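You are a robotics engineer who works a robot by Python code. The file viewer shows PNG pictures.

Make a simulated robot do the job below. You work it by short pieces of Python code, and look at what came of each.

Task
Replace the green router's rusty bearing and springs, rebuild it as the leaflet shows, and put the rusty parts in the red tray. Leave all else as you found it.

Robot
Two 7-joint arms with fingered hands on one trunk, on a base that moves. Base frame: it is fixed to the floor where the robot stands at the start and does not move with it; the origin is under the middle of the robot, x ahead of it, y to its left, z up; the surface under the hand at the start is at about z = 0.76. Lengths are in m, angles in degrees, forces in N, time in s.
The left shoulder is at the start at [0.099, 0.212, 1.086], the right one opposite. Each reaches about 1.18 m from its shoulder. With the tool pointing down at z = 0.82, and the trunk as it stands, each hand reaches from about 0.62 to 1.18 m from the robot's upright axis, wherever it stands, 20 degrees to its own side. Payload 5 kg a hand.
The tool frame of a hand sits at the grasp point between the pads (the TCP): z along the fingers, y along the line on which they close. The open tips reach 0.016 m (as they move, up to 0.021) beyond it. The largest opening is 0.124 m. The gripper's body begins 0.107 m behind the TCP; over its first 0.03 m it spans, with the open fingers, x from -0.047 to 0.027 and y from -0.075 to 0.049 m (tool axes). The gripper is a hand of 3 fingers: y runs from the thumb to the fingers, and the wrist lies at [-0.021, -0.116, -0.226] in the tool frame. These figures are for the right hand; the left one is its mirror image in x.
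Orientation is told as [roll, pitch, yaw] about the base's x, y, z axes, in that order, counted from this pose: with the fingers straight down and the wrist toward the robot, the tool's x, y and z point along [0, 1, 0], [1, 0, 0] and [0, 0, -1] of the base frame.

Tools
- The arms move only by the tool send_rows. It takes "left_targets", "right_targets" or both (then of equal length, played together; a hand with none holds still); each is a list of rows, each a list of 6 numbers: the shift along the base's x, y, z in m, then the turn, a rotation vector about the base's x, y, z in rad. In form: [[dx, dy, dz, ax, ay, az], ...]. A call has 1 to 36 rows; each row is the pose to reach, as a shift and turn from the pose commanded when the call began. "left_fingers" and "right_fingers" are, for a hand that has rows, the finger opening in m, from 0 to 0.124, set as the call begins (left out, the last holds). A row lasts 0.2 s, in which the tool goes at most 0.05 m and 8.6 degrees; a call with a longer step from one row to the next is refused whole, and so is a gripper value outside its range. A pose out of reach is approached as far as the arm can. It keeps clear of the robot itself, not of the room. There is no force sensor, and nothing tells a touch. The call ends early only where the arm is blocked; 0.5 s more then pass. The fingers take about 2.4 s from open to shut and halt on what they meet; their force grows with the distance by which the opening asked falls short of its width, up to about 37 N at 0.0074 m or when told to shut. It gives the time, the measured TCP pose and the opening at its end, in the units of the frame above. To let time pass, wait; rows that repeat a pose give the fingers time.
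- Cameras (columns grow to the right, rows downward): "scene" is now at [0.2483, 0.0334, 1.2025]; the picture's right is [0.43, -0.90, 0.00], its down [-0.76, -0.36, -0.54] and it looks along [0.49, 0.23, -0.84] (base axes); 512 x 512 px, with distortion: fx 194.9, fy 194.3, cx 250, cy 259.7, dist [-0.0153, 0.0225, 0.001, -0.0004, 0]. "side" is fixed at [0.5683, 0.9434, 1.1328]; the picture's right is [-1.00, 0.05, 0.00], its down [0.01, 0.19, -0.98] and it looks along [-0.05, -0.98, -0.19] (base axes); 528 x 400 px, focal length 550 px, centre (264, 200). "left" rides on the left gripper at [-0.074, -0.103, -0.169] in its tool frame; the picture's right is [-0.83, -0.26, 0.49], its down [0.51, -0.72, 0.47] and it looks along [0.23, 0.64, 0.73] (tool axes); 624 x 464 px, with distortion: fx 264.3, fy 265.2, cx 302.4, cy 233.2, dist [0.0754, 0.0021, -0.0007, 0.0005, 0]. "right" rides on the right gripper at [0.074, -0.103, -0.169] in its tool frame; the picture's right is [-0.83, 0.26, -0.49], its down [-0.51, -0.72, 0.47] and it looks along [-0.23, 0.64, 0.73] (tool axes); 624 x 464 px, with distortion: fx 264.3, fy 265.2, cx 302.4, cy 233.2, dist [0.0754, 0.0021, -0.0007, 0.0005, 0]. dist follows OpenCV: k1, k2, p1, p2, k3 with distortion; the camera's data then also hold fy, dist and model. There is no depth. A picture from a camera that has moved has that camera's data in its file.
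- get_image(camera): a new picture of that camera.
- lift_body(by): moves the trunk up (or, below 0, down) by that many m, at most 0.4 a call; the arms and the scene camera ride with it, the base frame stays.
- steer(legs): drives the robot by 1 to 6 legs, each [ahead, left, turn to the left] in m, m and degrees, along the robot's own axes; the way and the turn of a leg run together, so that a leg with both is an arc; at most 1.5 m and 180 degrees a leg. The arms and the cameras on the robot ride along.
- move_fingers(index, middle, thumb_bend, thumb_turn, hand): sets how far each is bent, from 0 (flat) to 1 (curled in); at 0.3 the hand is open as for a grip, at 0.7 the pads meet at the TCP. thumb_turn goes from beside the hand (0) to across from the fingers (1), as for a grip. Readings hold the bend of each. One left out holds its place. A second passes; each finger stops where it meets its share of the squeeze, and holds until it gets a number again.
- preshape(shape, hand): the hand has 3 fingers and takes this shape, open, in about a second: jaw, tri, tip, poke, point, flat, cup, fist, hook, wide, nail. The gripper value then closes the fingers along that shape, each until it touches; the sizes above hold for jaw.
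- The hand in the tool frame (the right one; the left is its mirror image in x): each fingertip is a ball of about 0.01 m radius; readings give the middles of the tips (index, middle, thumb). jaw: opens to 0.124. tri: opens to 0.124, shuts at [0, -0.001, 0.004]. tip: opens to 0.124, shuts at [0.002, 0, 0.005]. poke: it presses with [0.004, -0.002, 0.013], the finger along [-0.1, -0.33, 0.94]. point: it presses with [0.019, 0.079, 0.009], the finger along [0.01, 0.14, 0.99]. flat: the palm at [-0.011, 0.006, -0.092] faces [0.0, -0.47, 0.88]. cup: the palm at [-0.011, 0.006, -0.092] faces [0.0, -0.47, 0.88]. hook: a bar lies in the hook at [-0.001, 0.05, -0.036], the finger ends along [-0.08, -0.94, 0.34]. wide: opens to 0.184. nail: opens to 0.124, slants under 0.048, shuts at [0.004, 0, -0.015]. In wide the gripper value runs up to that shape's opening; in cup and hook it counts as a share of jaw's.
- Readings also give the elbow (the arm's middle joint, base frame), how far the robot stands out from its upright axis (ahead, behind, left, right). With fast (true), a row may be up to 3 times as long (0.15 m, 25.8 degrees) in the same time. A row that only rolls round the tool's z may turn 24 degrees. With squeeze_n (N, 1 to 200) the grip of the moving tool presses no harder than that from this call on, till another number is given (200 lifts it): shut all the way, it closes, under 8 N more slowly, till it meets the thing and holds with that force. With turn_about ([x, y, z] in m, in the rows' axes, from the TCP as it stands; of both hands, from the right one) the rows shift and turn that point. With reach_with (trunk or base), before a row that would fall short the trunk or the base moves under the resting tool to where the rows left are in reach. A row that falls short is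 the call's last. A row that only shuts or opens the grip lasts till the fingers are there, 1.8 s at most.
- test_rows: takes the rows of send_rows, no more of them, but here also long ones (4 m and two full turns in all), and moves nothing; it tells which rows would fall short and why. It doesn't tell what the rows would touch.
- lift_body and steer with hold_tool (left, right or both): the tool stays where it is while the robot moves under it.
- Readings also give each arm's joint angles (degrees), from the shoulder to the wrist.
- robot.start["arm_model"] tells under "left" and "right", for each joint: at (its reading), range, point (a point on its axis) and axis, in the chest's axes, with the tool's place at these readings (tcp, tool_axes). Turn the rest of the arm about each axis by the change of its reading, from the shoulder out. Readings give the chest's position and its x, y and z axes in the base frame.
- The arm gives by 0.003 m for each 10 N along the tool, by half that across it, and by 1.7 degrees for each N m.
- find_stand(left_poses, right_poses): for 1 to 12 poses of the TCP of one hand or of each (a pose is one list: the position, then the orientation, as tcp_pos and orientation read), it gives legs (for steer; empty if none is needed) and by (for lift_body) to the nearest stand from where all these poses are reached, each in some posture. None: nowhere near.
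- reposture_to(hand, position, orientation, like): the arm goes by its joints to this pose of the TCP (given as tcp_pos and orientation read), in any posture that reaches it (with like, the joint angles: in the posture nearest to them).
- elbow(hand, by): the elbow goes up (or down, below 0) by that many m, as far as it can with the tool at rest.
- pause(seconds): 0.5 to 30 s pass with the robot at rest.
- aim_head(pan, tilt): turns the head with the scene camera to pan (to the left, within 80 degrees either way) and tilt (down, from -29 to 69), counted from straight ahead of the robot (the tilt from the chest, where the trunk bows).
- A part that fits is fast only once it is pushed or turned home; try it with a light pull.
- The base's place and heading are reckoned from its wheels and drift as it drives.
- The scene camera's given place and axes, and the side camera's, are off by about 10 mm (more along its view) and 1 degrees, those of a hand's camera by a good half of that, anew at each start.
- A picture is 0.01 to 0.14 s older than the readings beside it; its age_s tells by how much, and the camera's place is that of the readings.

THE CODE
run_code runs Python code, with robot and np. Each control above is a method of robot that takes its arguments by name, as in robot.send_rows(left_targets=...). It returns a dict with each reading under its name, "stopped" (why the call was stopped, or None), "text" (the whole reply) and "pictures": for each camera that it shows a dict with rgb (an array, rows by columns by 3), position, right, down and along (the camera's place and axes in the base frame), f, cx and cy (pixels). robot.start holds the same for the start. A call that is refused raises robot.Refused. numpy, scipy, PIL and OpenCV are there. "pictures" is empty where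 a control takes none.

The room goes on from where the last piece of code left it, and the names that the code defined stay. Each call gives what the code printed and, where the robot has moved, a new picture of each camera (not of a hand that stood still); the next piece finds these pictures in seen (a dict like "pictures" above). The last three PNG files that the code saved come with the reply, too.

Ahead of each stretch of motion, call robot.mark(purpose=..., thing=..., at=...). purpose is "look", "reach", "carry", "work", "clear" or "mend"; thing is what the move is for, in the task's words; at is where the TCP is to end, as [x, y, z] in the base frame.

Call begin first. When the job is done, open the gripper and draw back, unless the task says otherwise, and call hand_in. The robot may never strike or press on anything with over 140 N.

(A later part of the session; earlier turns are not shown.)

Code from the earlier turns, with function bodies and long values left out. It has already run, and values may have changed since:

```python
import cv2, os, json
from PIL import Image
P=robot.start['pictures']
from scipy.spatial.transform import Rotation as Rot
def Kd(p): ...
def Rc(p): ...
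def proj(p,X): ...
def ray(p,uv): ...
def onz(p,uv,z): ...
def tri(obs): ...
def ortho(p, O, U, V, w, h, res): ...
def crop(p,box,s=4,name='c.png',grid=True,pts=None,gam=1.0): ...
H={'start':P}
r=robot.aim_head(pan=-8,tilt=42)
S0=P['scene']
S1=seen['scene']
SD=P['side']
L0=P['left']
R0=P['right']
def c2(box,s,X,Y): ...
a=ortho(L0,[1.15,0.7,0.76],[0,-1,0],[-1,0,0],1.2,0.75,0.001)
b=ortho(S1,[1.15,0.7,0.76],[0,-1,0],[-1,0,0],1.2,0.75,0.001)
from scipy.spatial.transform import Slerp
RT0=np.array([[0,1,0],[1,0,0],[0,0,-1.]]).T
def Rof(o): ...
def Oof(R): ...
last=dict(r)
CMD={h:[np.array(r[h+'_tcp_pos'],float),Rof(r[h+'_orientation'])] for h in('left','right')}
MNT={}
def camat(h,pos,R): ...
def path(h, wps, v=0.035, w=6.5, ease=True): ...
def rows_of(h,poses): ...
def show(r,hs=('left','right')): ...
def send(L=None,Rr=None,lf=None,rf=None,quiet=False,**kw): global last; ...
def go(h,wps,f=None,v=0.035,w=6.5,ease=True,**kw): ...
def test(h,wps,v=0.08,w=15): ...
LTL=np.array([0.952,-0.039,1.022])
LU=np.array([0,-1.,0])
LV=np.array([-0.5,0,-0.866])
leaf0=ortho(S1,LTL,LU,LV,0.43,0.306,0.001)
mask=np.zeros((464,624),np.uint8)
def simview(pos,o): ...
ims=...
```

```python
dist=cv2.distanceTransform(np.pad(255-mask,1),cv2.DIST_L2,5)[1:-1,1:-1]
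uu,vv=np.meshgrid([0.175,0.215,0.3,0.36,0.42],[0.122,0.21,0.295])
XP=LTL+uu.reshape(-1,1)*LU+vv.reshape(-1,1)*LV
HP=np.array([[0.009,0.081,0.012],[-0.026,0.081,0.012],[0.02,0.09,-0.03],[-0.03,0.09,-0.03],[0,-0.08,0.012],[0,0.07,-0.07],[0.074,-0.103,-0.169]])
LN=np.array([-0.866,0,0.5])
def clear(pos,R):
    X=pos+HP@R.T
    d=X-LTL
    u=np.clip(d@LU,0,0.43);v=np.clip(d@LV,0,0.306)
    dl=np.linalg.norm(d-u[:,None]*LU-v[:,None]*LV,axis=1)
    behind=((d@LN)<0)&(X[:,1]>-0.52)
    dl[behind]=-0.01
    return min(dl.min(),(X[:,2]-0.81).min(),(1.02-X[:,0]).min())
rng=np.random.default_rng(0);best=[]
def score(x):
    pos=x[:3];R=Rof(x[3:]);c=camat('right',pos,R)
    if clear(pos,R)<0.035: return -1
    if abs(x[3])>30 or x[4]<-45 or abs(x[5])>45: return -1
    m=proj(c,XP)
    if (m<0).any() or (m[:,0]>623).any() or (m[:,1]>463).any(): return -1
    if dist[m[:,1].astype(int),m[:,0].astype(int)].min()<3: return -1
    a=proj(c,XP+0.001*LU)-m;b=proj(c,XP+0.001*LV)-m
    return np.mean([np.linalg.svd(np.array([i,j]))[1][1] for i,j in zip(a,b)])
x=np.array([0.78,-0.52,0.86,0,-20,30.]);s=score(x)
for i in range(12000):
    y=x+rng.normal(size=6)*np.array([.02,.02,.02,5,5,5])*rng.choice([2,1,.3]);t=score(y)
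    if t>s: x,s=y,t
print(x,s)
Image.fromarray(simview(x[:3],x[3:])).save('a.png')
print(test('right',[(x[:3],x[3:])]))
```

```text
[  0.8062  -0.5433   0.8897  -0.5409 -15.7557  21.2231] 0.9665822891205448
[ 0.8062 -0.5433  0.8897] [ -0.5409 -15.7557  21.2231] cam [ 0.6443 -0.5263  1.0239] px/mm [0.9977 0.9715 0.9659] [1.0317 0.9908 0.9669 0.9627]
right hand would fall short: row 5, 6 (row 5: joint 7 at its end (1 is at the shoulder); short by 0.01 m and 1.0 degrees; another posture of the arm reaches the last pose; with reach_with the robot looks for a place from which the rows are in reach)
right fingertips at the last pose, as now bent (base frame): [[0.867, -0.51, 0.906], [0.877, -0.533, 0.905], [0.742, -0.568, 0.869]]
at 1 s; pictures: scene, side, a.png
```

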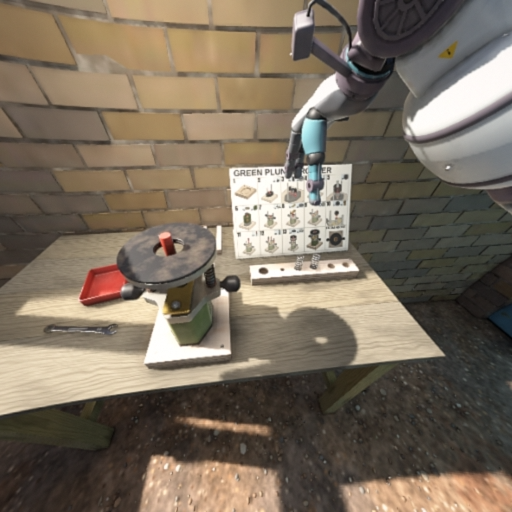

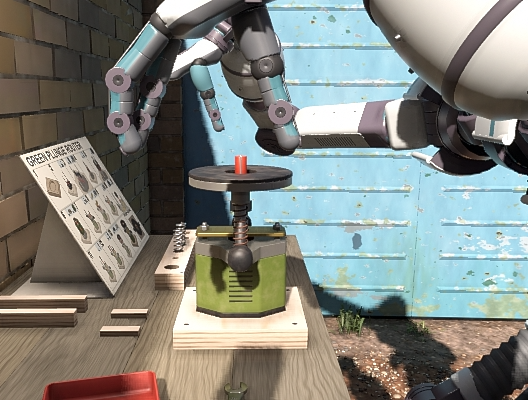

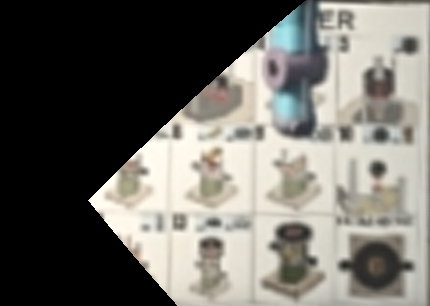

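```python
AM=robot.start['arm_model']
def fk(h,q,chest=None,full=False):
    m=AM[h];R=np.eye(3);t=np.zeros(3);pts=[];axs=[]
    for i in range(7):
        p=np.array(m['point'][i]);a=np.array(m['axis'][i]);a=a/np.linalg.norm(a)
        pts.append(R@p+t);axs.append(R@a)
        Ri=Rot.from_rotvec(a*np.radians(q[i]-m['at'][i])).as_matrix()
        t=t+R@(p-Ri@p);R=R@Ri
    tcp=R@np.array(m['tcp'])+t;Rt=R@np.array(m['tool_axes']).T
    cp,cR=chest if chest is not None else (np.array(last['chest position']),np.array(last['chest axes']).T)
    if full: return cp+cR@tcp,cR@Rt,cp+np.array(pts)@cR.T,np.array(axs)@cR.T
    return cp+cR@tcp,cR@Rt
for h in('left','right'):
    a=fk(h,last[h+'_joint angles'],full=True);print(a[0],Oof(a[1]));print(a[2])
for c in [([0.80,-0.53,0.89],[0,-16,10]),([0.80,-0.53,0.90],[0,-20,12]),([0.79,-0.50,0.91],[0,-20,10]),([0.79,-0.52,0.89],[0,-15,15])]:
    print(c,score(np.r_[c[0],c[1]]),clear(np.array(c[0]),Rof(c[1])),test('right',[c])[:200])
ims=[simview(*a) for a in [([0.80,-0.53,0.89],[0,-16,10]),([0.80,-0.53,0.90],[0,-20,12]),([0.79,-0.50,0.91],[0,-20,10]),([0.79,-0.52,0.89],[0,-15,15])]]
Image.fromarray(np.vstack([np.hstack(ims[:2]),np.hstack(ims[2:])])).save('a.png')
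```

```text
[0.5887 0.4271 1.0961] [-0.0466  0.0917  0.0367]
[[0.0989 0.1287 1.0867]
 [0.0989 0.2125 1.0867]
 [0.1327 0.3491 1.0582]
 [0.2377 0.6663 1.0162]
 [0.3277 0.6155 1.119 ]
 [0.4733 0.4485 1.3218]
 [0.5063 0.4485 1.2778]]
[ 0.6691 -0.1809  1.0703] [-0.0323 -0.1189  0.0071]
[[ 0.0989 -0.1272  1.0867]
 [ 0.0989 -0.2109  1.0867]
 [ 0.1941 -0.3164  1.0662]
 [ 0.4397 -0.5453  1.0393]
 [ 0.4983 -0.444   1.1262]
 [ 0.5528 -0.2021  1.2956]
 [ 0.5861 -0.2021  1.2517]]
([0.8, -0.53, 0.89], [0, -16, 10]) -1 0.03817242785158248 every row is in reach
right fingertips at the last pose, as now bent (base frame): [[0.866, -0.509, 0.906], [0.871, -0.534, 0.905], [0.732, -0.542, 0.869]]
([0.8, -0.53, 0.9], [0, -20, 12]) -1 0.03765834918132322 every row is in reach
right fingertips at the last pose, as now bent (base frame): [[0.864, -0.507, 0.921], [0.87, -0.531, 0.92], [0.734, -0.544, 0.874]]
([0.79, -0.5, 0.91], [0, -20, 10]) -1 0.026735815252724067 every row is in reach
right fingertips at the last pose, as now bent (base frame): [[0.855, -0.479, 0.931], [0.86, -0.504, 0.93], [0.724, -0.512, 0.884]]
([0.79, -0.52, 0.89], [0, -15, 15]) -1 0.02488797953281134 right hand would fall short: row 6 (row 6: joint 7 at its end (1 is at the shoulder); short by 0.019 m and 1.0 degrees; another posture of the arm reaches the last pose; with reach_with the robot look
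[0.8, -0.53, 0.89] [0, -16, 10] cam [ 0.6441 -0.4835  1.0243] px/mm [1.2919 1.1364 1.0423] [1.5121 1.2851 1.1332 1.0405]
[0.8, -0.53, 0.9] [0, -20, 12] cam [ 0.6337 -0.4909  1.0238] px/mm [1.165  1.058  0.9936] [1.3814 1.2163 1.1028 1.0343]
[0.79, -0.5, 0.91] [0, -20, 10] cam [ 0.6252 -0.4551  1.0338] px/mm [1.1095 1.0055 0.9429] [1.321  1.157  1.0465 0.9798]
[0.79, -0.52, 0.89] [0, -15, 15] cam [ 0.6329 -0.4867  1.0268] px/mm [1.0771 1.0053 0.9653] [1.1591 1.0593 0.9911 0.9529]
at 1 s; pictures: scene, side, a.png
```

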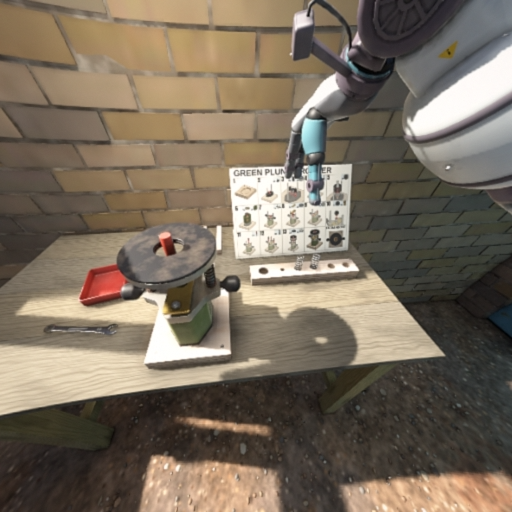

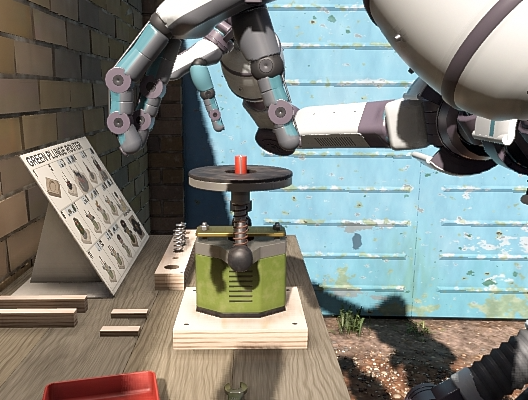

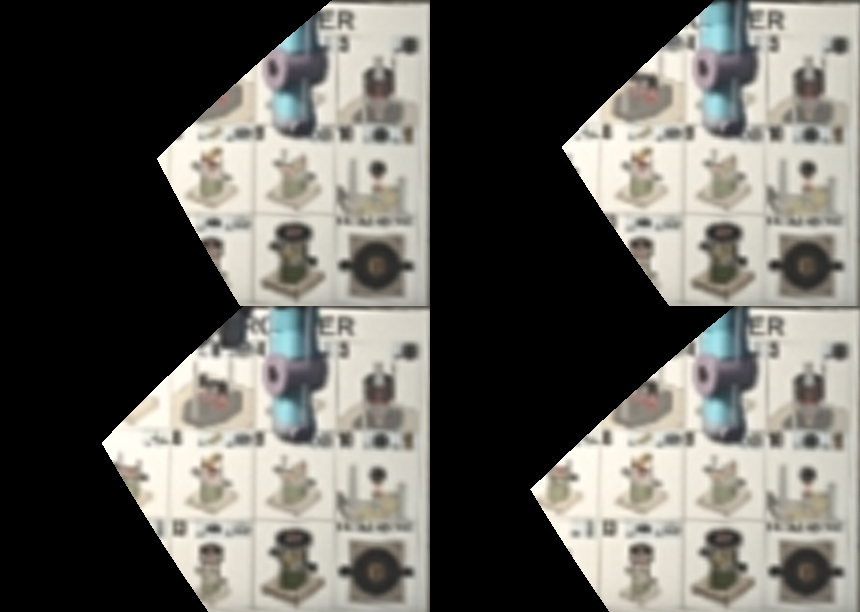

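```python
robot.mark(purpose='look',thing='leaflet',at=[0.80,-0.527,0.893])
r=go('right',[([0.745,-0.36,0.93],[0,-10,5])])
H['lf1']=r['pictures']
Image.fromarray(ortho(r['pictures']['right'],LTL,LU,LV,0.43,0.306,0.0003)).save('a.png')
r=go('right',[([0.77,-0.48,0.90],[0,-15,9]),([0.80,-0.527,0.893],[0,-17,10.5])])
H['lf2']=r['pictures']
Image.fromarray(ortho(r['pictures']['right'],LTL+0.15*LU+0.09*LV,LU,LV,0.29,0.22,0.0002)).save('b.png')
```

```text
t 3.6 stopped None
right [0.7434, -0.3586, 0.9305] [-0.2, -9.9, 4.9] w 0.1241 err mm [-1.6  1.4  0.5] deg [-0.2  0.1 -0.1] 
   tips [[0.0096, 0.0706, 0.003], [-0.016, 0.0721, 0.0051], [0.0005, -0.0716, 0.0022]] q [93.0, 71.7, -45.4, 119.3, -121.8, 68.9, -140.1]
Traceback (most recent call last):
  File "code8", line 5, in <module>
    Image.fromarray(ortho(r['pictures']['right'],LTL,LU,LV,0.43,0.306,0.0003)).save('a.png')
                          ~~~~~~~~~~~~~^^^^^^^^^
KeyError: 'right'
at 4 s; pictures: scene, right, side
```

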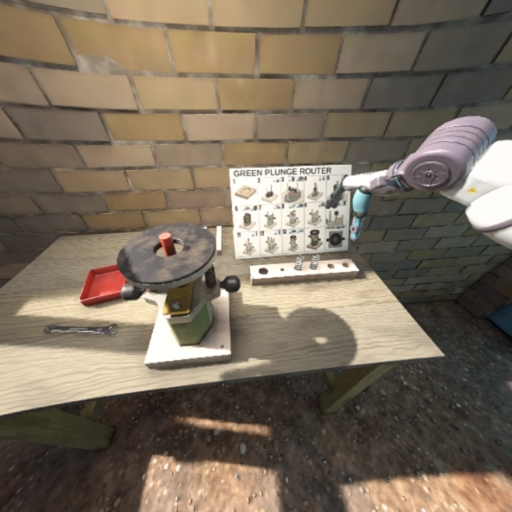

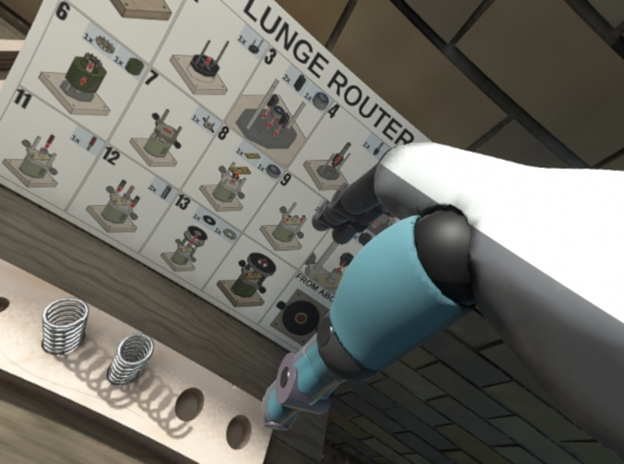

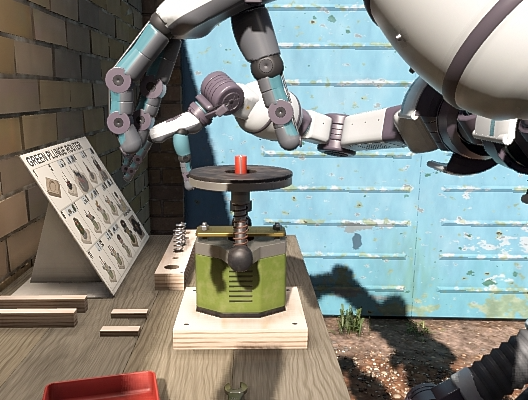

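```python
def pic(cam,n=1):
    ims=[]
    for i in range(n):
        g=robot.get_image(camera=cam)['pictures'][cam];ims.append(g['rgb'].astype(np.float32))
    g=dict(g);g['rgb']=np.clip(np.mean(ims,0)+.5,0,255).astype(np.uint8);return g
def enh(im,lo=1,hi=99.5,sh=1.0,sig=3):
    f=im.astype(np.float32);f=f+sh*(f-cv2.GaussianBlur(f,(0,0),sig))
    a,b=np.percentile(im[im.sum(2)>0],[lo,hi]);return np.clip((f-a)/(b-a)*255,0,255).astype(np.uint8)
H['lf1']=pic('right',3)
Image.fromarray(enh(ortho(H['lf1'],LTL+0.02*LV,LU,LV,0.43,0.3,0.00028))).save('a.png')
r=go('right',[([0.77,-0.48,0.90],[0,-15,9]),([0.80,-0.527,0.893],[0,-17,10.5])])
H['lf2']=pic('right',3)
Image.fromarray(enh(ortho(H['lf2'],LTL+0.15*LU+0.09*LV,LU,LV,0.29,0.22,0.0002),sig=4)).save('b.png')
```

```text
t 5.7 stopped None
right [0.8004, -0.5295, 0.894] [-0.1, -16.8, 10.6] w 0.1241 err mm [ 0.4 -2.5  1. ] deg [-0.1  0.2  0.1] 
   tips [[0.0096, 0.0706, 0.003], [-0.016, 0.0721, 0.0051], [0.0005, -0.0716, 0.0022]] q [88.5, 80.1, -47.9, 100.0, -103.7, 42.4, -169.7]
at 6 s; pictures: scene, right, side, a.png, b.png
```

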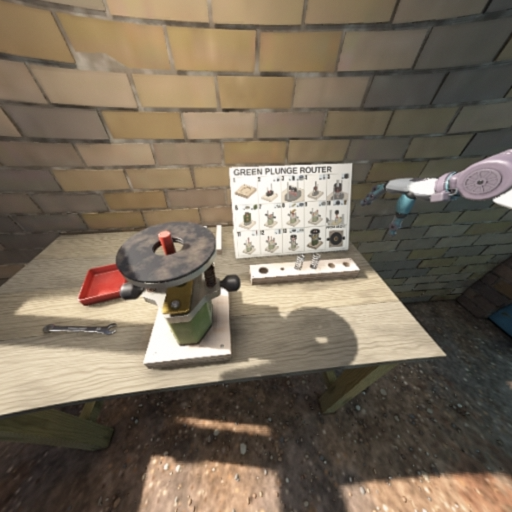

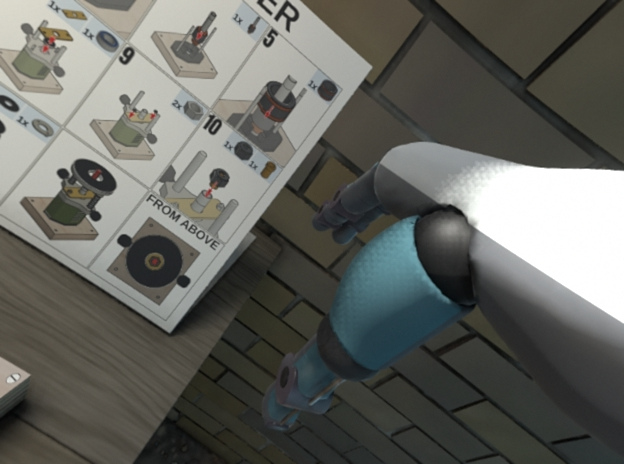

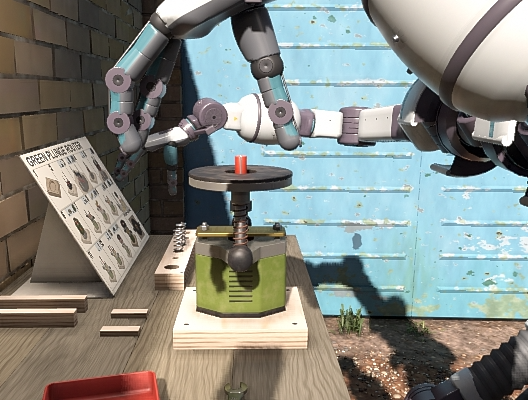

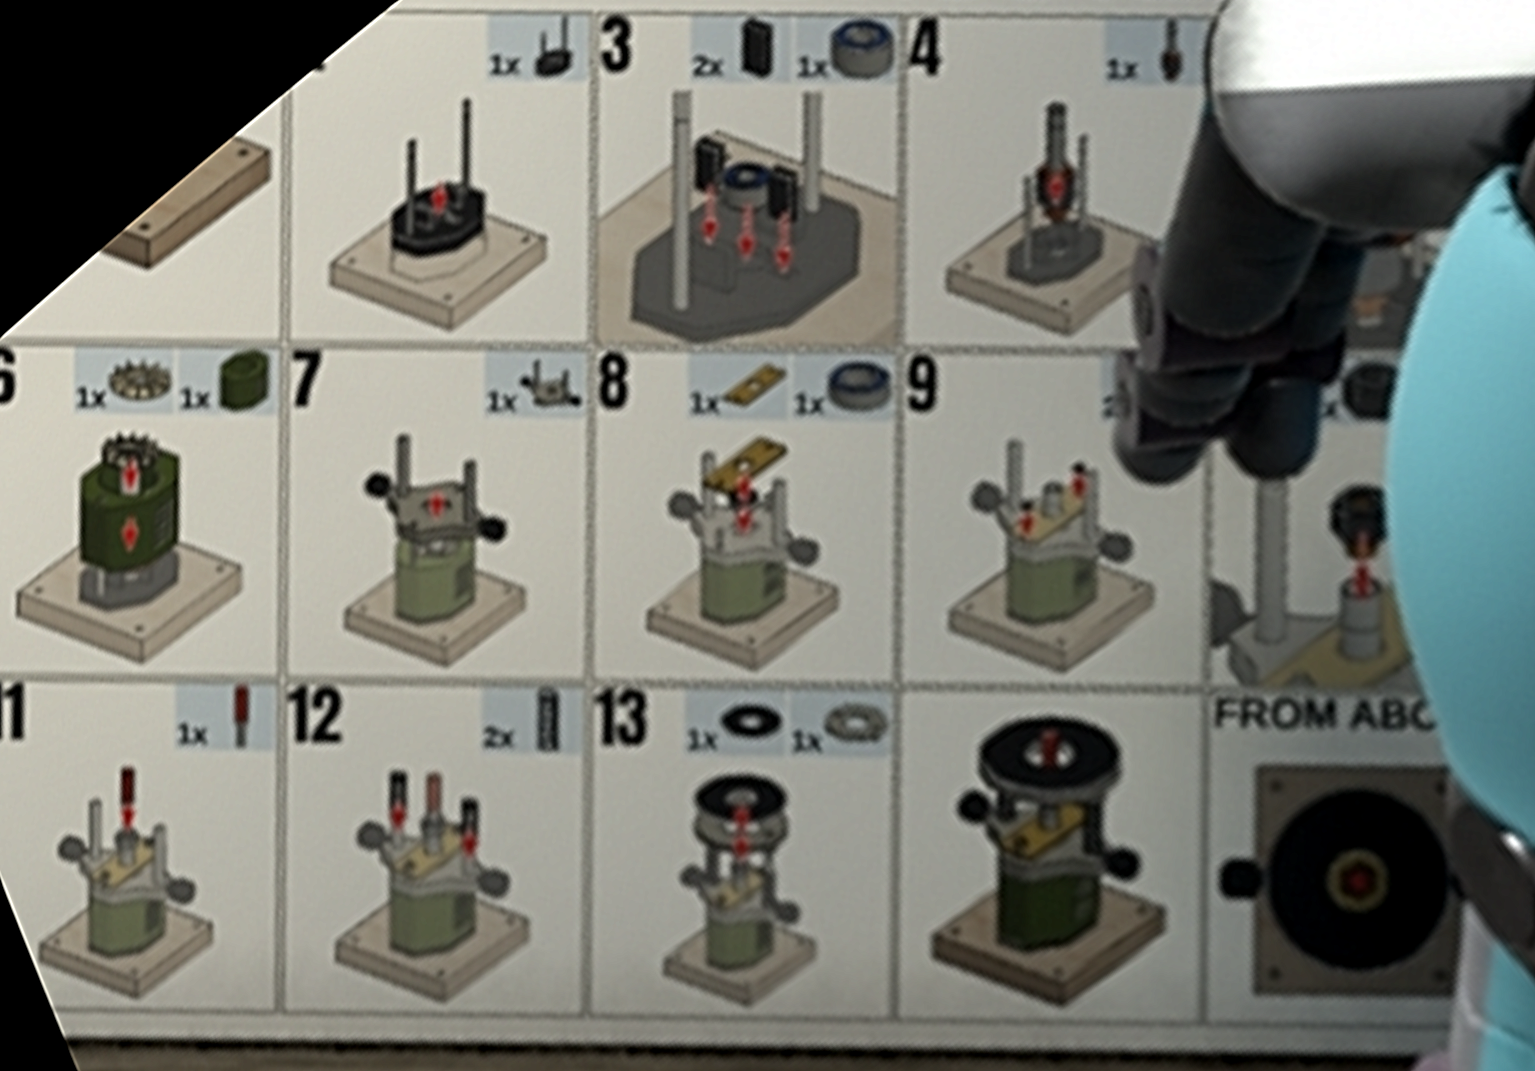

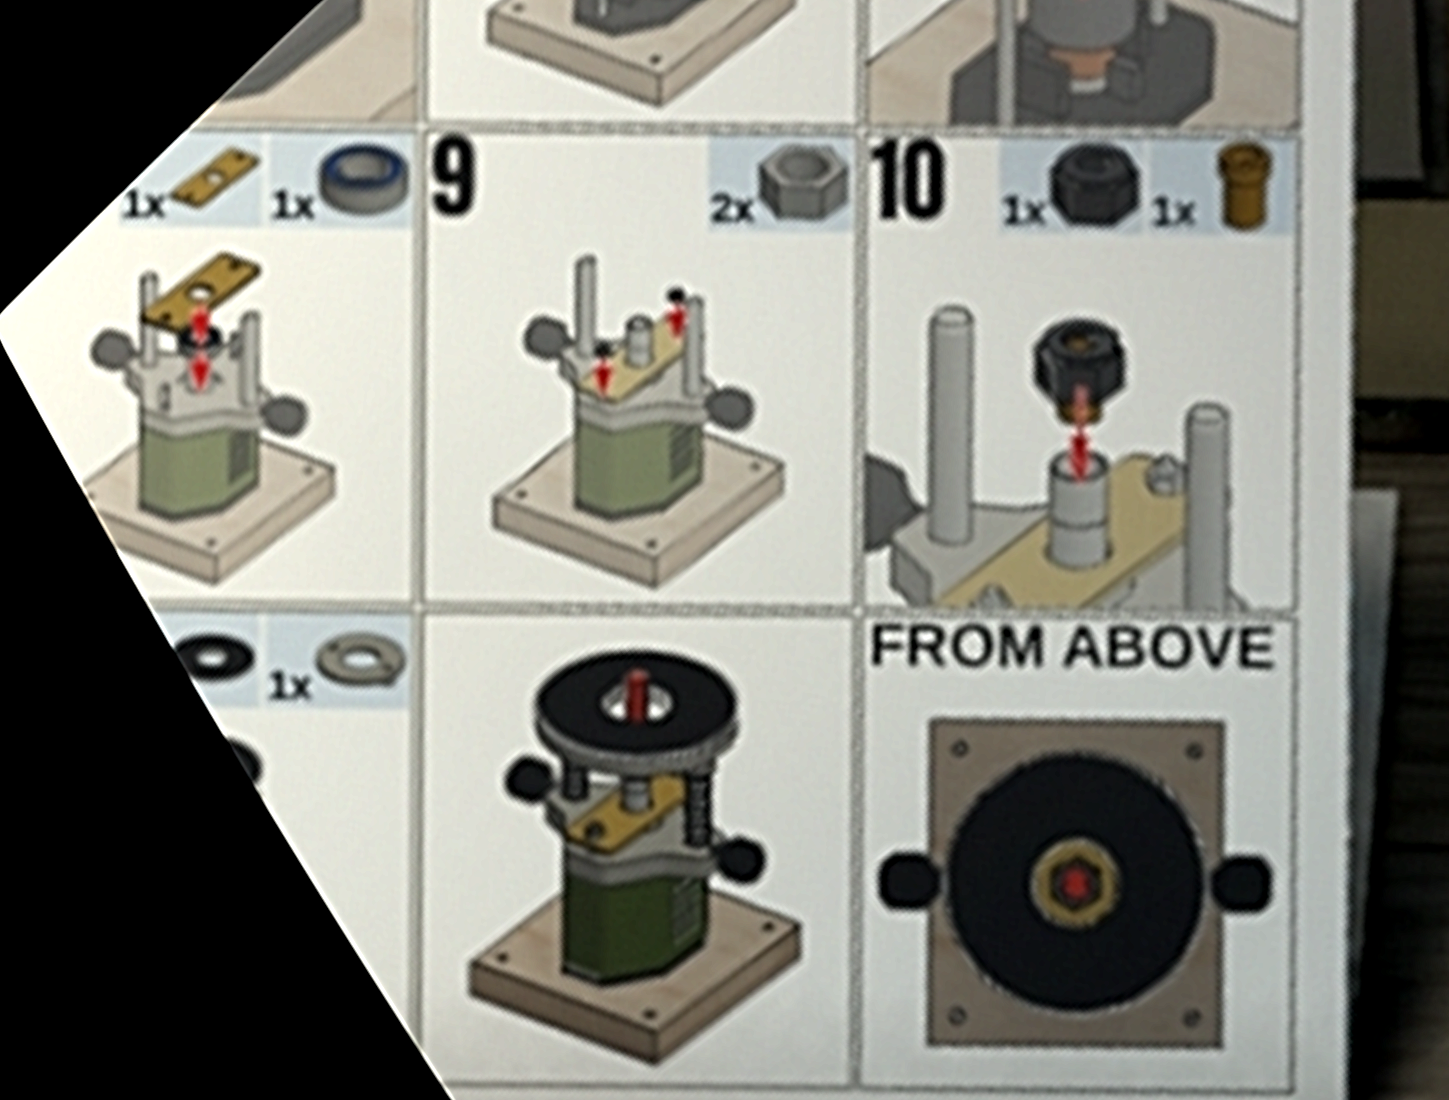

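```python
import time
SD=pic('side',6);S2=pic('scene',6);L1=pic('left',4)
H['s2']=S2;H['sd']=SD;H['l1']=L1
Rl=Rof(last['left_orientation']);tl=np.array(last['left_tcp_pos'])
tips=tl+np.array(last['left_fingertips'])@Rl.T
crop(SD,(90,0,320,200),6,'a.png',pts=proj(SD,tips))
crop(SD,(180,145,300,270),10,'b.png',gam=0.6)
crop(S2,(110,215,250,350),9,'c.png',gam=0.7)
print(last['text'])
```

```text
clock: 5.7
left_tcp_pos: [0.5875, 0.4261, 1.0964]
left_orientation: [0.1, 0.0, 0.0]
left_gripper_width: 0.1236
left_shape: jaw
left_bend: [0.3, 0.3, 0.3, 0.97]
left_fingertips: [[-0.0085, 0.071, 0.0037], [0.0157, 0.0711, 0.0049], [0.0, -0.0712, 0.0018]]
left_joint angles: [86.8, 71.9, -7.6, 123.2, 78.5, -104.8, 35.1]
left_elbow: [0.2401, 0.6648, 1.015]
right_tcp_pos: [0.8004, -0.5295, 0.894]
right_orientation: [-0.1, -16.8, 10.6]
right_gripper_width: 0.1241
right_shape: jaw
right_bend: [0.3, 0.3, 0.3, 0.97]
right_fingertips: [[0.0096, 0.0706, 0.003], [-0.016, 0.0721, 0.0051], [0.0005, -0.0716, 0.0022]]
right_joint angles: [88.5, 80.1, -47.9, 100.0, -103.7, 42.4, -169.7]
right_elbow: [0.2004, -0.6786, 1.0351]
right joints allow a turn about the tool's z of: [350.0, 0.0]
trunk travel left (down, up): [-0.275, 0.288]
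robot x, y, heading: [0.0052, -0.003, -0.2]
stands out: [0.889, 0.298, 0.758, 0.756]
chest position: [0.0829, 0.0005, 1.0955]
chest axes: [[0.806, -0.0001, -0.5919], [0.0, 1.0, -0.0001], [0.5919, 0.0001, 0.806]]
head pan, tilt: [-8.0, 42.1]
at 6 s; pictures: a.png, b.png, c.png
```

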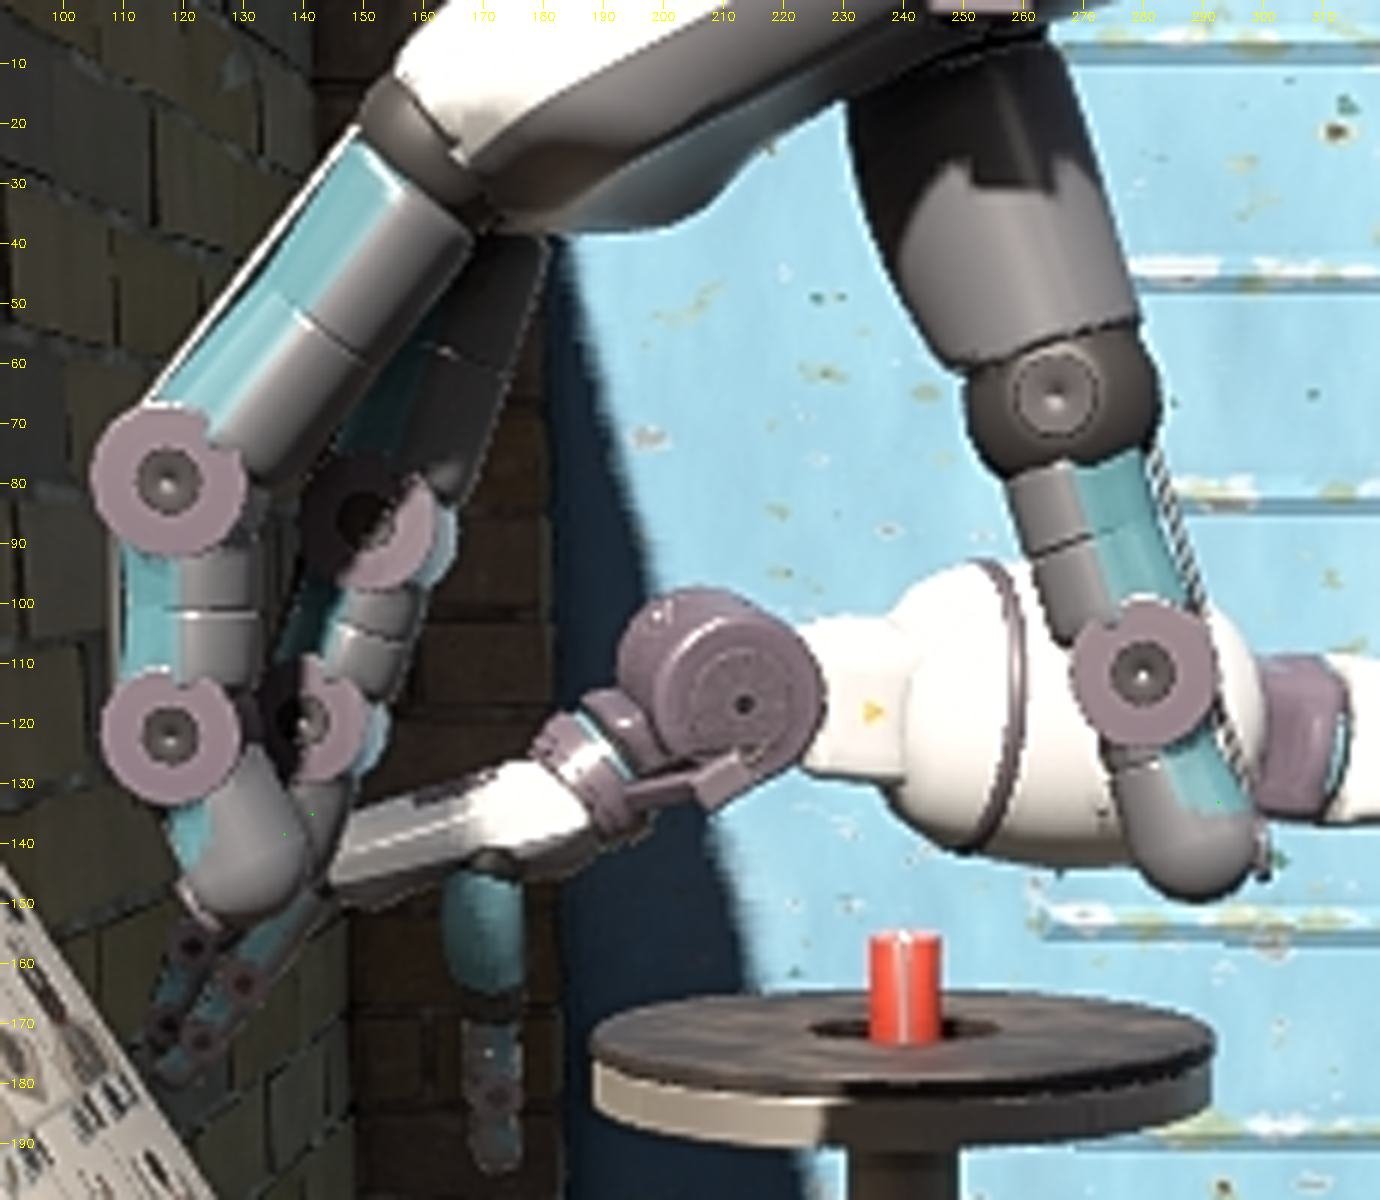

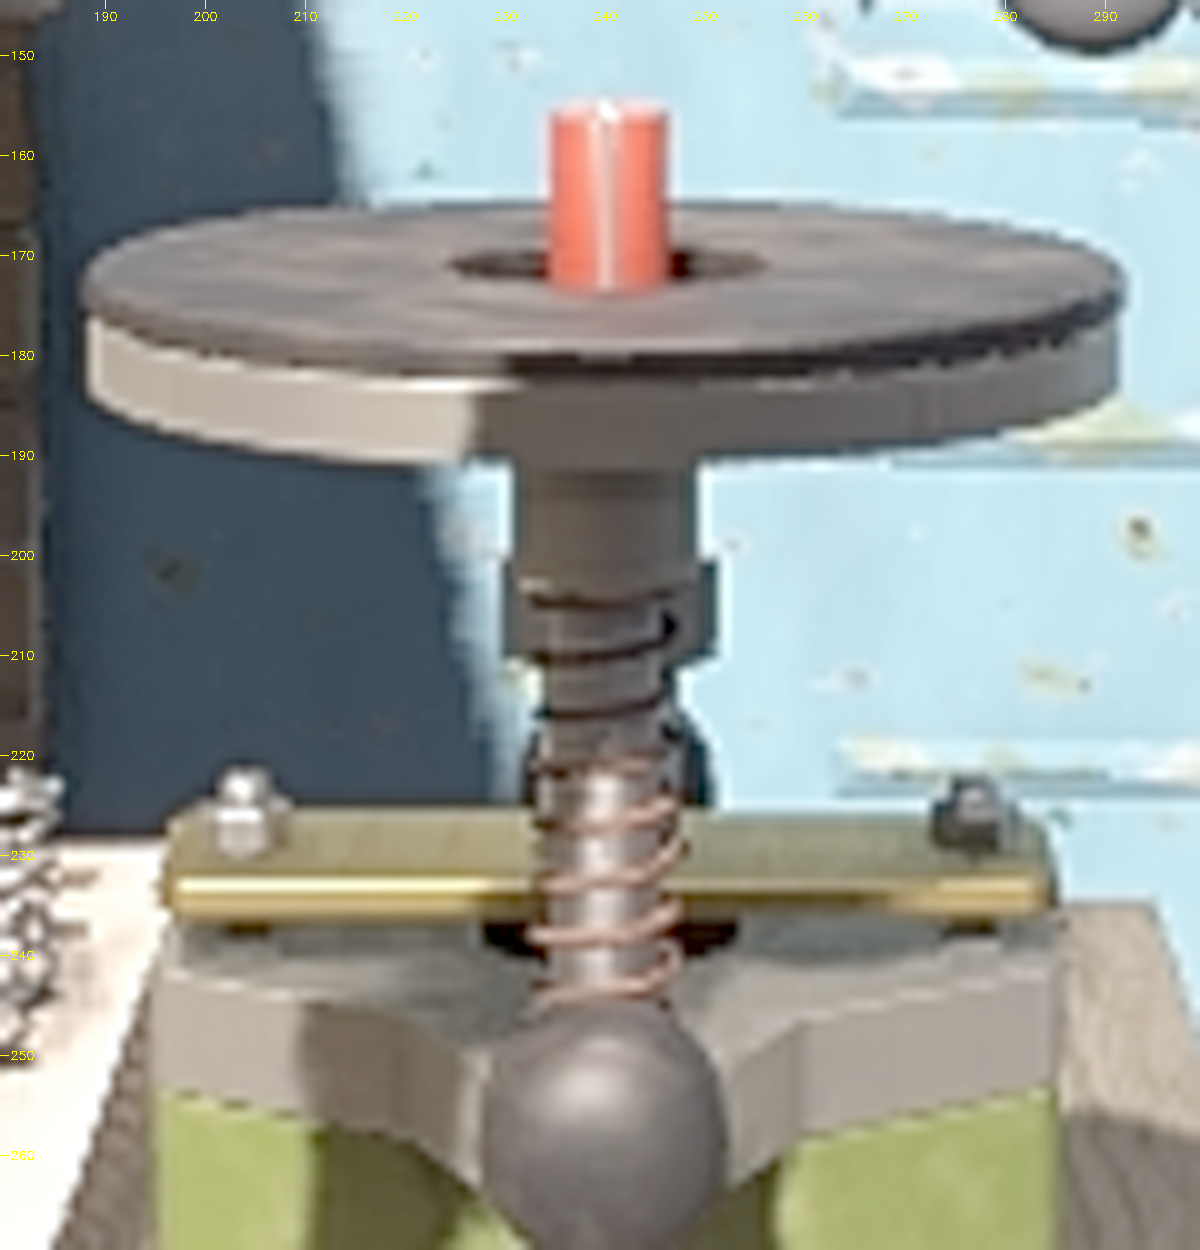

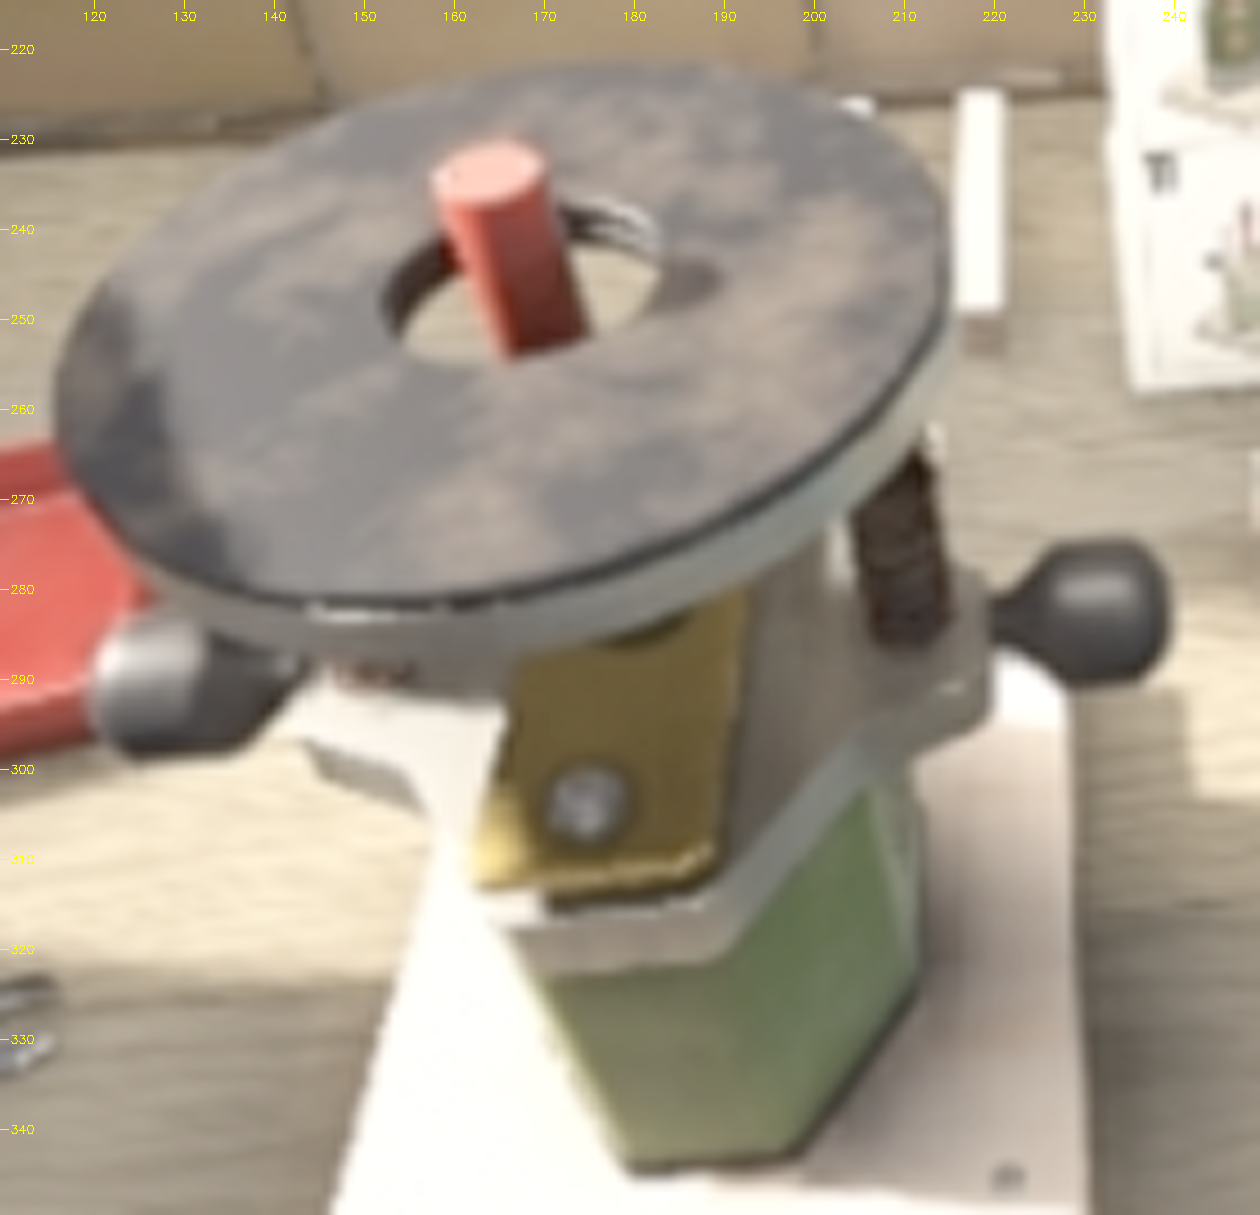

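```python
def mnt(p,pos,o):
    Rt=Rof(o);return Rt.T@(p['position']-np.array(pos)),np.degrees(Rot.from_matrix((Rc(p)@Rt)@MNT['right'][1].T).as_rotvec())
print(mnt(H['lf1'],[0.7434,-0.3586,0.9305],[-0.2,-9.9,4.9]),mnt(H['lf2'],[0.8004,-0.5295,0.894],[-0.1,-16.8,10.6]))
print(L1['position'],L0['position'],L1['along'],L0['along'])
Lp=[[0.565,0.165,1.0,25,0,0],[0.565,0.165,1.08,25,0,0],[0.53,-0.17,0.785,25,0,0],[0.965,0.19,0.78,0,0,0],[0.74,0.36,0.82,0,0,0],[0.565,0.145,0.96,0,0,0]]
Rp=[[0.565,0.015,1.0,-25,0,0],[0.565,0.015,1.08,-25,0,0],[0.53,-0.32,0.785,-25,0,0],[0.695,-0.3,0.84,0,0,0],[0.507,0.09,0.93,0,0,0],[0.507,0.09,0.93,0,0,90]]
print(Rof([25,0,0]))
for sgn in (1,-1):
    a=[p[:3]+[p[3]*sgn]+p[4:] for p in Lp];b=[p[:3]+[p[3]*sgn]+p[4:] for p in Rp]
    print(robot.find_stand(left_poses=a,right_poses=b)['text'])
```

```text
(array([ 0.074 , -0.1033, -0.1702]), array([ 0.0234, -0.18  , -0.1791])) (array([ 0.0754, -0.1033, -0.1696]), array([ 0.0492, -0.2254, -0.0443]))
[0.4852 0.3522 1.2655] [0.4852 0.3521 1.2655] [ 0.6394  0.2328 -0.7327] [ 0.6393  0.233  -0.7328]
[[ 0.      1.      0.    ]
 [ 0.9063  0.      0.4226]
 [ 0.4226  0.     -0.9063]]
legs: []
by: 0.1
legs: []
by: 0.0
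at 6 s; pictures: scene, side
```

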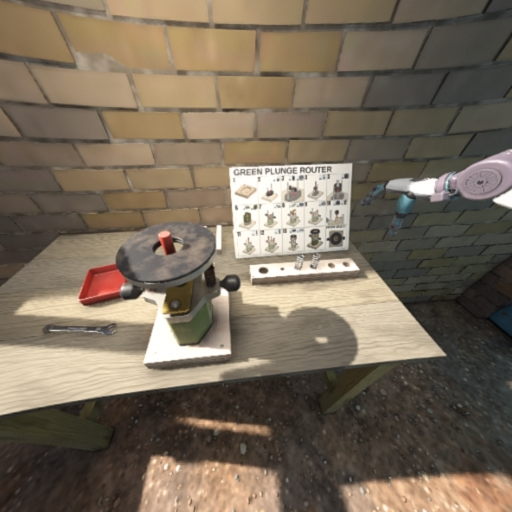

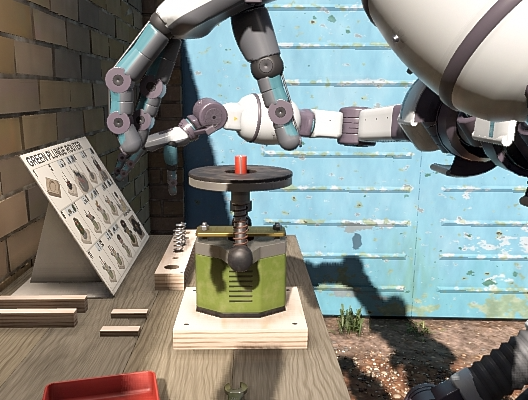

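```python
def jac(h,q,chest=None):
    p,R,pts,axs=fk(h,q,chest,True)
    return p,R,np.vstack([np.cross(axs,p-pts).T,axs.T]),pts
def ik(h,pos,R,q0,chest=None,it=60,pull=0.1):
    lo,hi=np.array(AM[h]['range']).T;q=np.array(q0,float);mid=(lo+hi)/2;hw=(hi-lo)/2
    for i in range(it):
        p,Rc_,J,pts=jac(h,q,chest)
        e=np.r_[pos-p,Rot.from_matrix(R@Rc_.T).as_rotvec()]
        Ji=J.T@np.linalg.inv(J@J.T+1e-4*np.eye(6))
        g=-((q-mid)/hw)**7*pull*(i<it-15)
        dq=Ji@e+(np.eye(7)-Ji@J)@g
        dq*=min(1,0.2/(np.abs(dq).max()+1e-9))
        q=np.clip(q+np.degrees(dq),lo,hi)
    return q,np.linalg.norm(e[:3])+0.2*np.linalg.norm(e[3:]),np.minimum(q-lo,hi-q).min(),pts
cp=np.array(last['chest position']);cR=np.array(last['chest axes']).T
for back in (0,0.1,0.16):
    ch=(cp-[back,0,0],cR);print('back',back)
    for h,lst in (('left',[[0.565,0.165,1.0,-25,0,0],[0.565,0.165,1.08,-25,0,0],[0.53,-0.17,1.08,-25,0,0],[0.53,-0.17,0.785,-25,0,0],[0.965,0.19,0.78,0,0,0]]),('right',[[0.565,0.015,1.0,25,0,0],[0.565,0.015,1.08,25,0,0],[0.53,-0.32,0.785,25,0,0],[0.695,-0.3,0.84,0,0,0]])):
        q=robot.start[h+'_joint angles']
        for p in lst:
            q,e,m,pts=ik(h,np.array(p[:3]),Rof(p[3:]),q,ch);print(' ',h,p,q.round(0),round(e,4),round(m),'elb',pts[3].round(2))
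    for h in('left','right'):
        for nx in (0.507,0.621):
            q0,e,m,_=ik(h,np.array([nx,0.09,0.935]),Rof([0,0,0]),robot.start[h+'_joint angles'],ch);out=[]
            for sg in(1,-1):
                q=q0;a=0
                while abs(a)<200:
                    q2,e2,m2,_=ik(h,np.array([nx,0.09,0.935]),Rof([0,0,a+sg*10]),q,ch,30)
                    if e2>0.002 or m2<2: break
                    a+=sg*10;q=q2
                out.append(a)
            print('   nut',h,nx,round(e,4),round(m),out)
```

```text
back 0
  left [0.565, 0.165, 1.0, -25, 0, 0] [ 90.  64. -29. 141.  74. -85.  75.] 0.0 3 elb [0.3  0.63 0.98]
  left [0.565, 0.165, 1.08, -25, 0, 0] [110.  65. -39. 137.  84. -86.  77.] 0.0 7 elb [0.32 0.64 1.05]
  left [0.53, -0.17, 1.08, -25, 0, 0] [139.  22. -72. 130.  70. -91. 116.] 0.0 14 elb [0.54 0.36 1.19]
  left [0.53, -0.17, 0.785, -25, 0, 0] [112.  24. -93. 134.  31. -86. 119.] 0.0 10 elb [0.54 0.37 0.97]
  left [0.965, 0.19, 0.78, 0, 0, 0] [120.  38. -90.  79.  58. -59.  50.] 0.0 50 elb [0.5  0.48 1.04]
  right [0.565, 0.015, 1.0, 25, 0, 0] [ 120.   44.  -64.  140. -116.   88.  -80.] 0.0 4 elb [ 0.46 -0.52  1.06]
  right [0.565, 0.015, 1.08, 25, 0, 0] [ 133.   44.  -67.  136. -105.   86.  -80.] 0.0 8 elb [ 0.46 -0.52  1.14]
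  right [0.53, -0.32, 0.785, 25, 0, 0] [  97.   98.  -80.  138. -117.   33. -120.] 0.0 6 elb [ 0.07 -0.69  1.11]
  right [0.695, -0.3, 0.84, 0, 0, 0] [ 111.   71.  -75.  124. -124.   72. -123.] 0.0 20 elb [ 0.28 -0.65  1.04]
   nut left 0.507 0.0548 0 [0, 0]
   nut left 0.621 0.0 10 [90, -200]
   nut right 0.507 0.0 8 [80, -200]
   nut right 0.621 0.0 20 [70, -200]
back 0.1
  left [0.565, 0.165, 1.0, -25, 0, 0] [ 94.  56. -35. 128.  70. -85.  67.] 0.0 16 elb [0.25 0.6  0.96]
  left [0.565, 0.165, 1.08, -25, 0, 0] [111.  58. -44. 124.  78. -85.  69.] 0.0 20 elb [0.27 0.61 1.04]
  left [0.53, -0.17, 1.08, -25, 0, 0] [133.  23. -71. 119.  66. -88. 103.] 0.0 25 elb [0.45 0.37 1.14]
  left [0.53, -0.17, 0.785, -25, 0, 0] [109.  26. -87. 123.  34. -78. 107.] 0.0 21 elb [0.43 0.39 0.95]
  left [0.965, 0.19, 0.78, 0, 0, 0] [119.  26. -85.  54.  64. -55.  35.] 0.0 49 elb [0.44 0.39 1.03]
  right [0.565, 0.015, 1.0, 25, 0, 0] [ 116.   42.  -62.  127. -118.   84.  -92.] 0.0 17 elb [ 0.38 -0.5   1.03]
  right [0.565, 0.015, 1.08, 25, 0, 0] [ 129.   42.  -66.  123. -109.   83.  -91.] 0.0 21 elb [ 0.38 -0.51  1.12]
  right [0.53, -0.32, 0.785, 25, 0, 0] [  98.   87.  -75.  126. -111.   38. -125.] 0.0 18 elb [ 0.06 -0.69  1.06]
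  right [0.695, -0.3, 0.84, 0, 0, 0] [ 115.   62.  -78.  109. -122.   69. -129.] 0.0 35 elb [ 0.25 -0.62  1.04]
   nut left 0.507 0.0 8 [80, -200]
   nut left 0.621 0.0 20 [100, -190]
   nut right 0.507 0.0 19 [70, -200]
   nut right 0.621 0.0 25 [60, -200]
back 0.16
  left [0.565, 0.165, 1.0, -25, 0, 0] [ 96.  52. -37. 119.  67. -84.  62.] 0.0 25 elb [0.23 0.57 0.95]
  left [0.565, 0.165, 1.08, -25, 0, 0] [112.  54. -46. 116.  76. -84.  64.] 0.0 28 elb [0.24 0.58 1.03]
  left [0.53, -0.17, 1.08, -25, 0, 0] [129.  22. -69. 111.  63. -87.  95.] 0.0 28 elb [0.39 0.36 1.12]
  left [0.53, -0.17, 0.785, -25, 0, 0] [108.  25. -83. 115.  36. -74. 100.] 0.0 29 elb [0.36 0.38 0.94]
  left [0.965, 0.19, 0.78, 0, 0, 0] [119.  12. -80.  25.  69. -52.  17.] 0.0 23 elb [0.41 0.28 1.03]
  right [0.565, 0.015, 1.0, 25, 0, 0] [ 115.   39.  -62.  118. -119.   82.  -98.] 0.0 26 elb [ 0.33 -0.49  1.02]
  right [0.565, 0.015, 1.08, 25, 0, 0] [ 128.   40.  -66.  115. -110.   81.  -97.] 0.0 29 elb [ 0.33 -0.49  1.11]
  right [0.53, -0.32, 0.785, 25, 0, 0] [  99.   80.  -73.  118. -108.   40. -129.] 0.0 26 elb [ 0.05 -0.68  1.04]
  right [0.695, -0.3, 0.84, 0, 0, 0] [ 118.   57.  -81.   99. -120.   66. -133.] 0.0 39 elb [ 0.23 -0.59  1.05]
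   nut left 0.507 0.0 16 [90, -200]
   nut left 0.621 0.0 21 [120, -170]
   nut right 0.507 0.0 23 [60, -200]
   nut right 0.621 0.0 27 [50, -120]
at 6 s; pictures: none, as the robot has not moved
```

```python
robot.mark(purpose='reach',thing='router base',at=[0.68,-0.53,0.894])
r=robot.steer(legs=[[-0.12,0,0]]);last=r
print(r['text'])
for h in('left','right'): CMD[h]=[np.array(r[h+'_tcp_pos'],float),Rof(r[h+'_orientation'])]
def snap(name,cams=('scene','side','left','right'),n=2):
    d={c:pic(c,n) for c in cams};d['r']={k:v for k,v in last.items() if k!='pictures'};d['cmd']={h:[CMD[h][0].copy(),CMD[h][1].copy()] for h in CMD}
    H[name]=d;return d
d=snap('b0')
```

```text
clock: 10.4
left_tcp_pos: [0.5014, 0.4242, 1.0961]
left_orientation: [0.1, 0.0, -0.1]
left_gripper_width: 0.1236
left_shape: jaw
left_bend: [0.3, 0.3, 0.3, 0.97]
left_fingertips: [[-0.0085, 0.071, 0.0037], [0.0157, 0.0711, 0.0049], [0.0, -0.0712, 0.0018]]
left_joint angles: [86.8, 71.9, -7.6, 123.2, 78.5, -104.8, 35.1]
left_elbow: [0.1515, 0.666, 1.0172]
right_tcp_pos: [0.7108, -0.531, 0.8946]
right_orientation: [-0.1, -16.8, 10.3]
right_gripper_width: 0.1241
right_shape: jaw
right_bend: [0.3, 0.3, 0.3, 0.97]
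right_fingertips: [[0.0096, 0.0706, 0.003], [-0.016, 0.0721, 0.0051], [0.0005, -0.0716, 0.0022]]
right_joint angles: [88.4, 80.1, -47.9, 100.1, -103.6, 42.4, -169.7]
right_elbow: [0.1095, -0.6766, 1.0359]
trunk travel left (down, up): [-0.272, 0.291]
robot x, y, heading: [-0.0869, -0.0026, 0.1]
stands out: [0.889, 0.298, 0.758, 0.756]
chest position: [-0.0053, -0.0002, 1.0942]
chest axes: [[0.806, -0.0021, -0.5919], [0.0026, 1.0, 0.0], [0.5919, -0.0015, 0.806]]
head pan, tilt: [-8.0, 42.1]
stopped in leg 1: the robot was blocked (the scanner: something stands in the base's way); the commanded pose is now the measured one
at 10 s; pictures: scene, right, left, side
```

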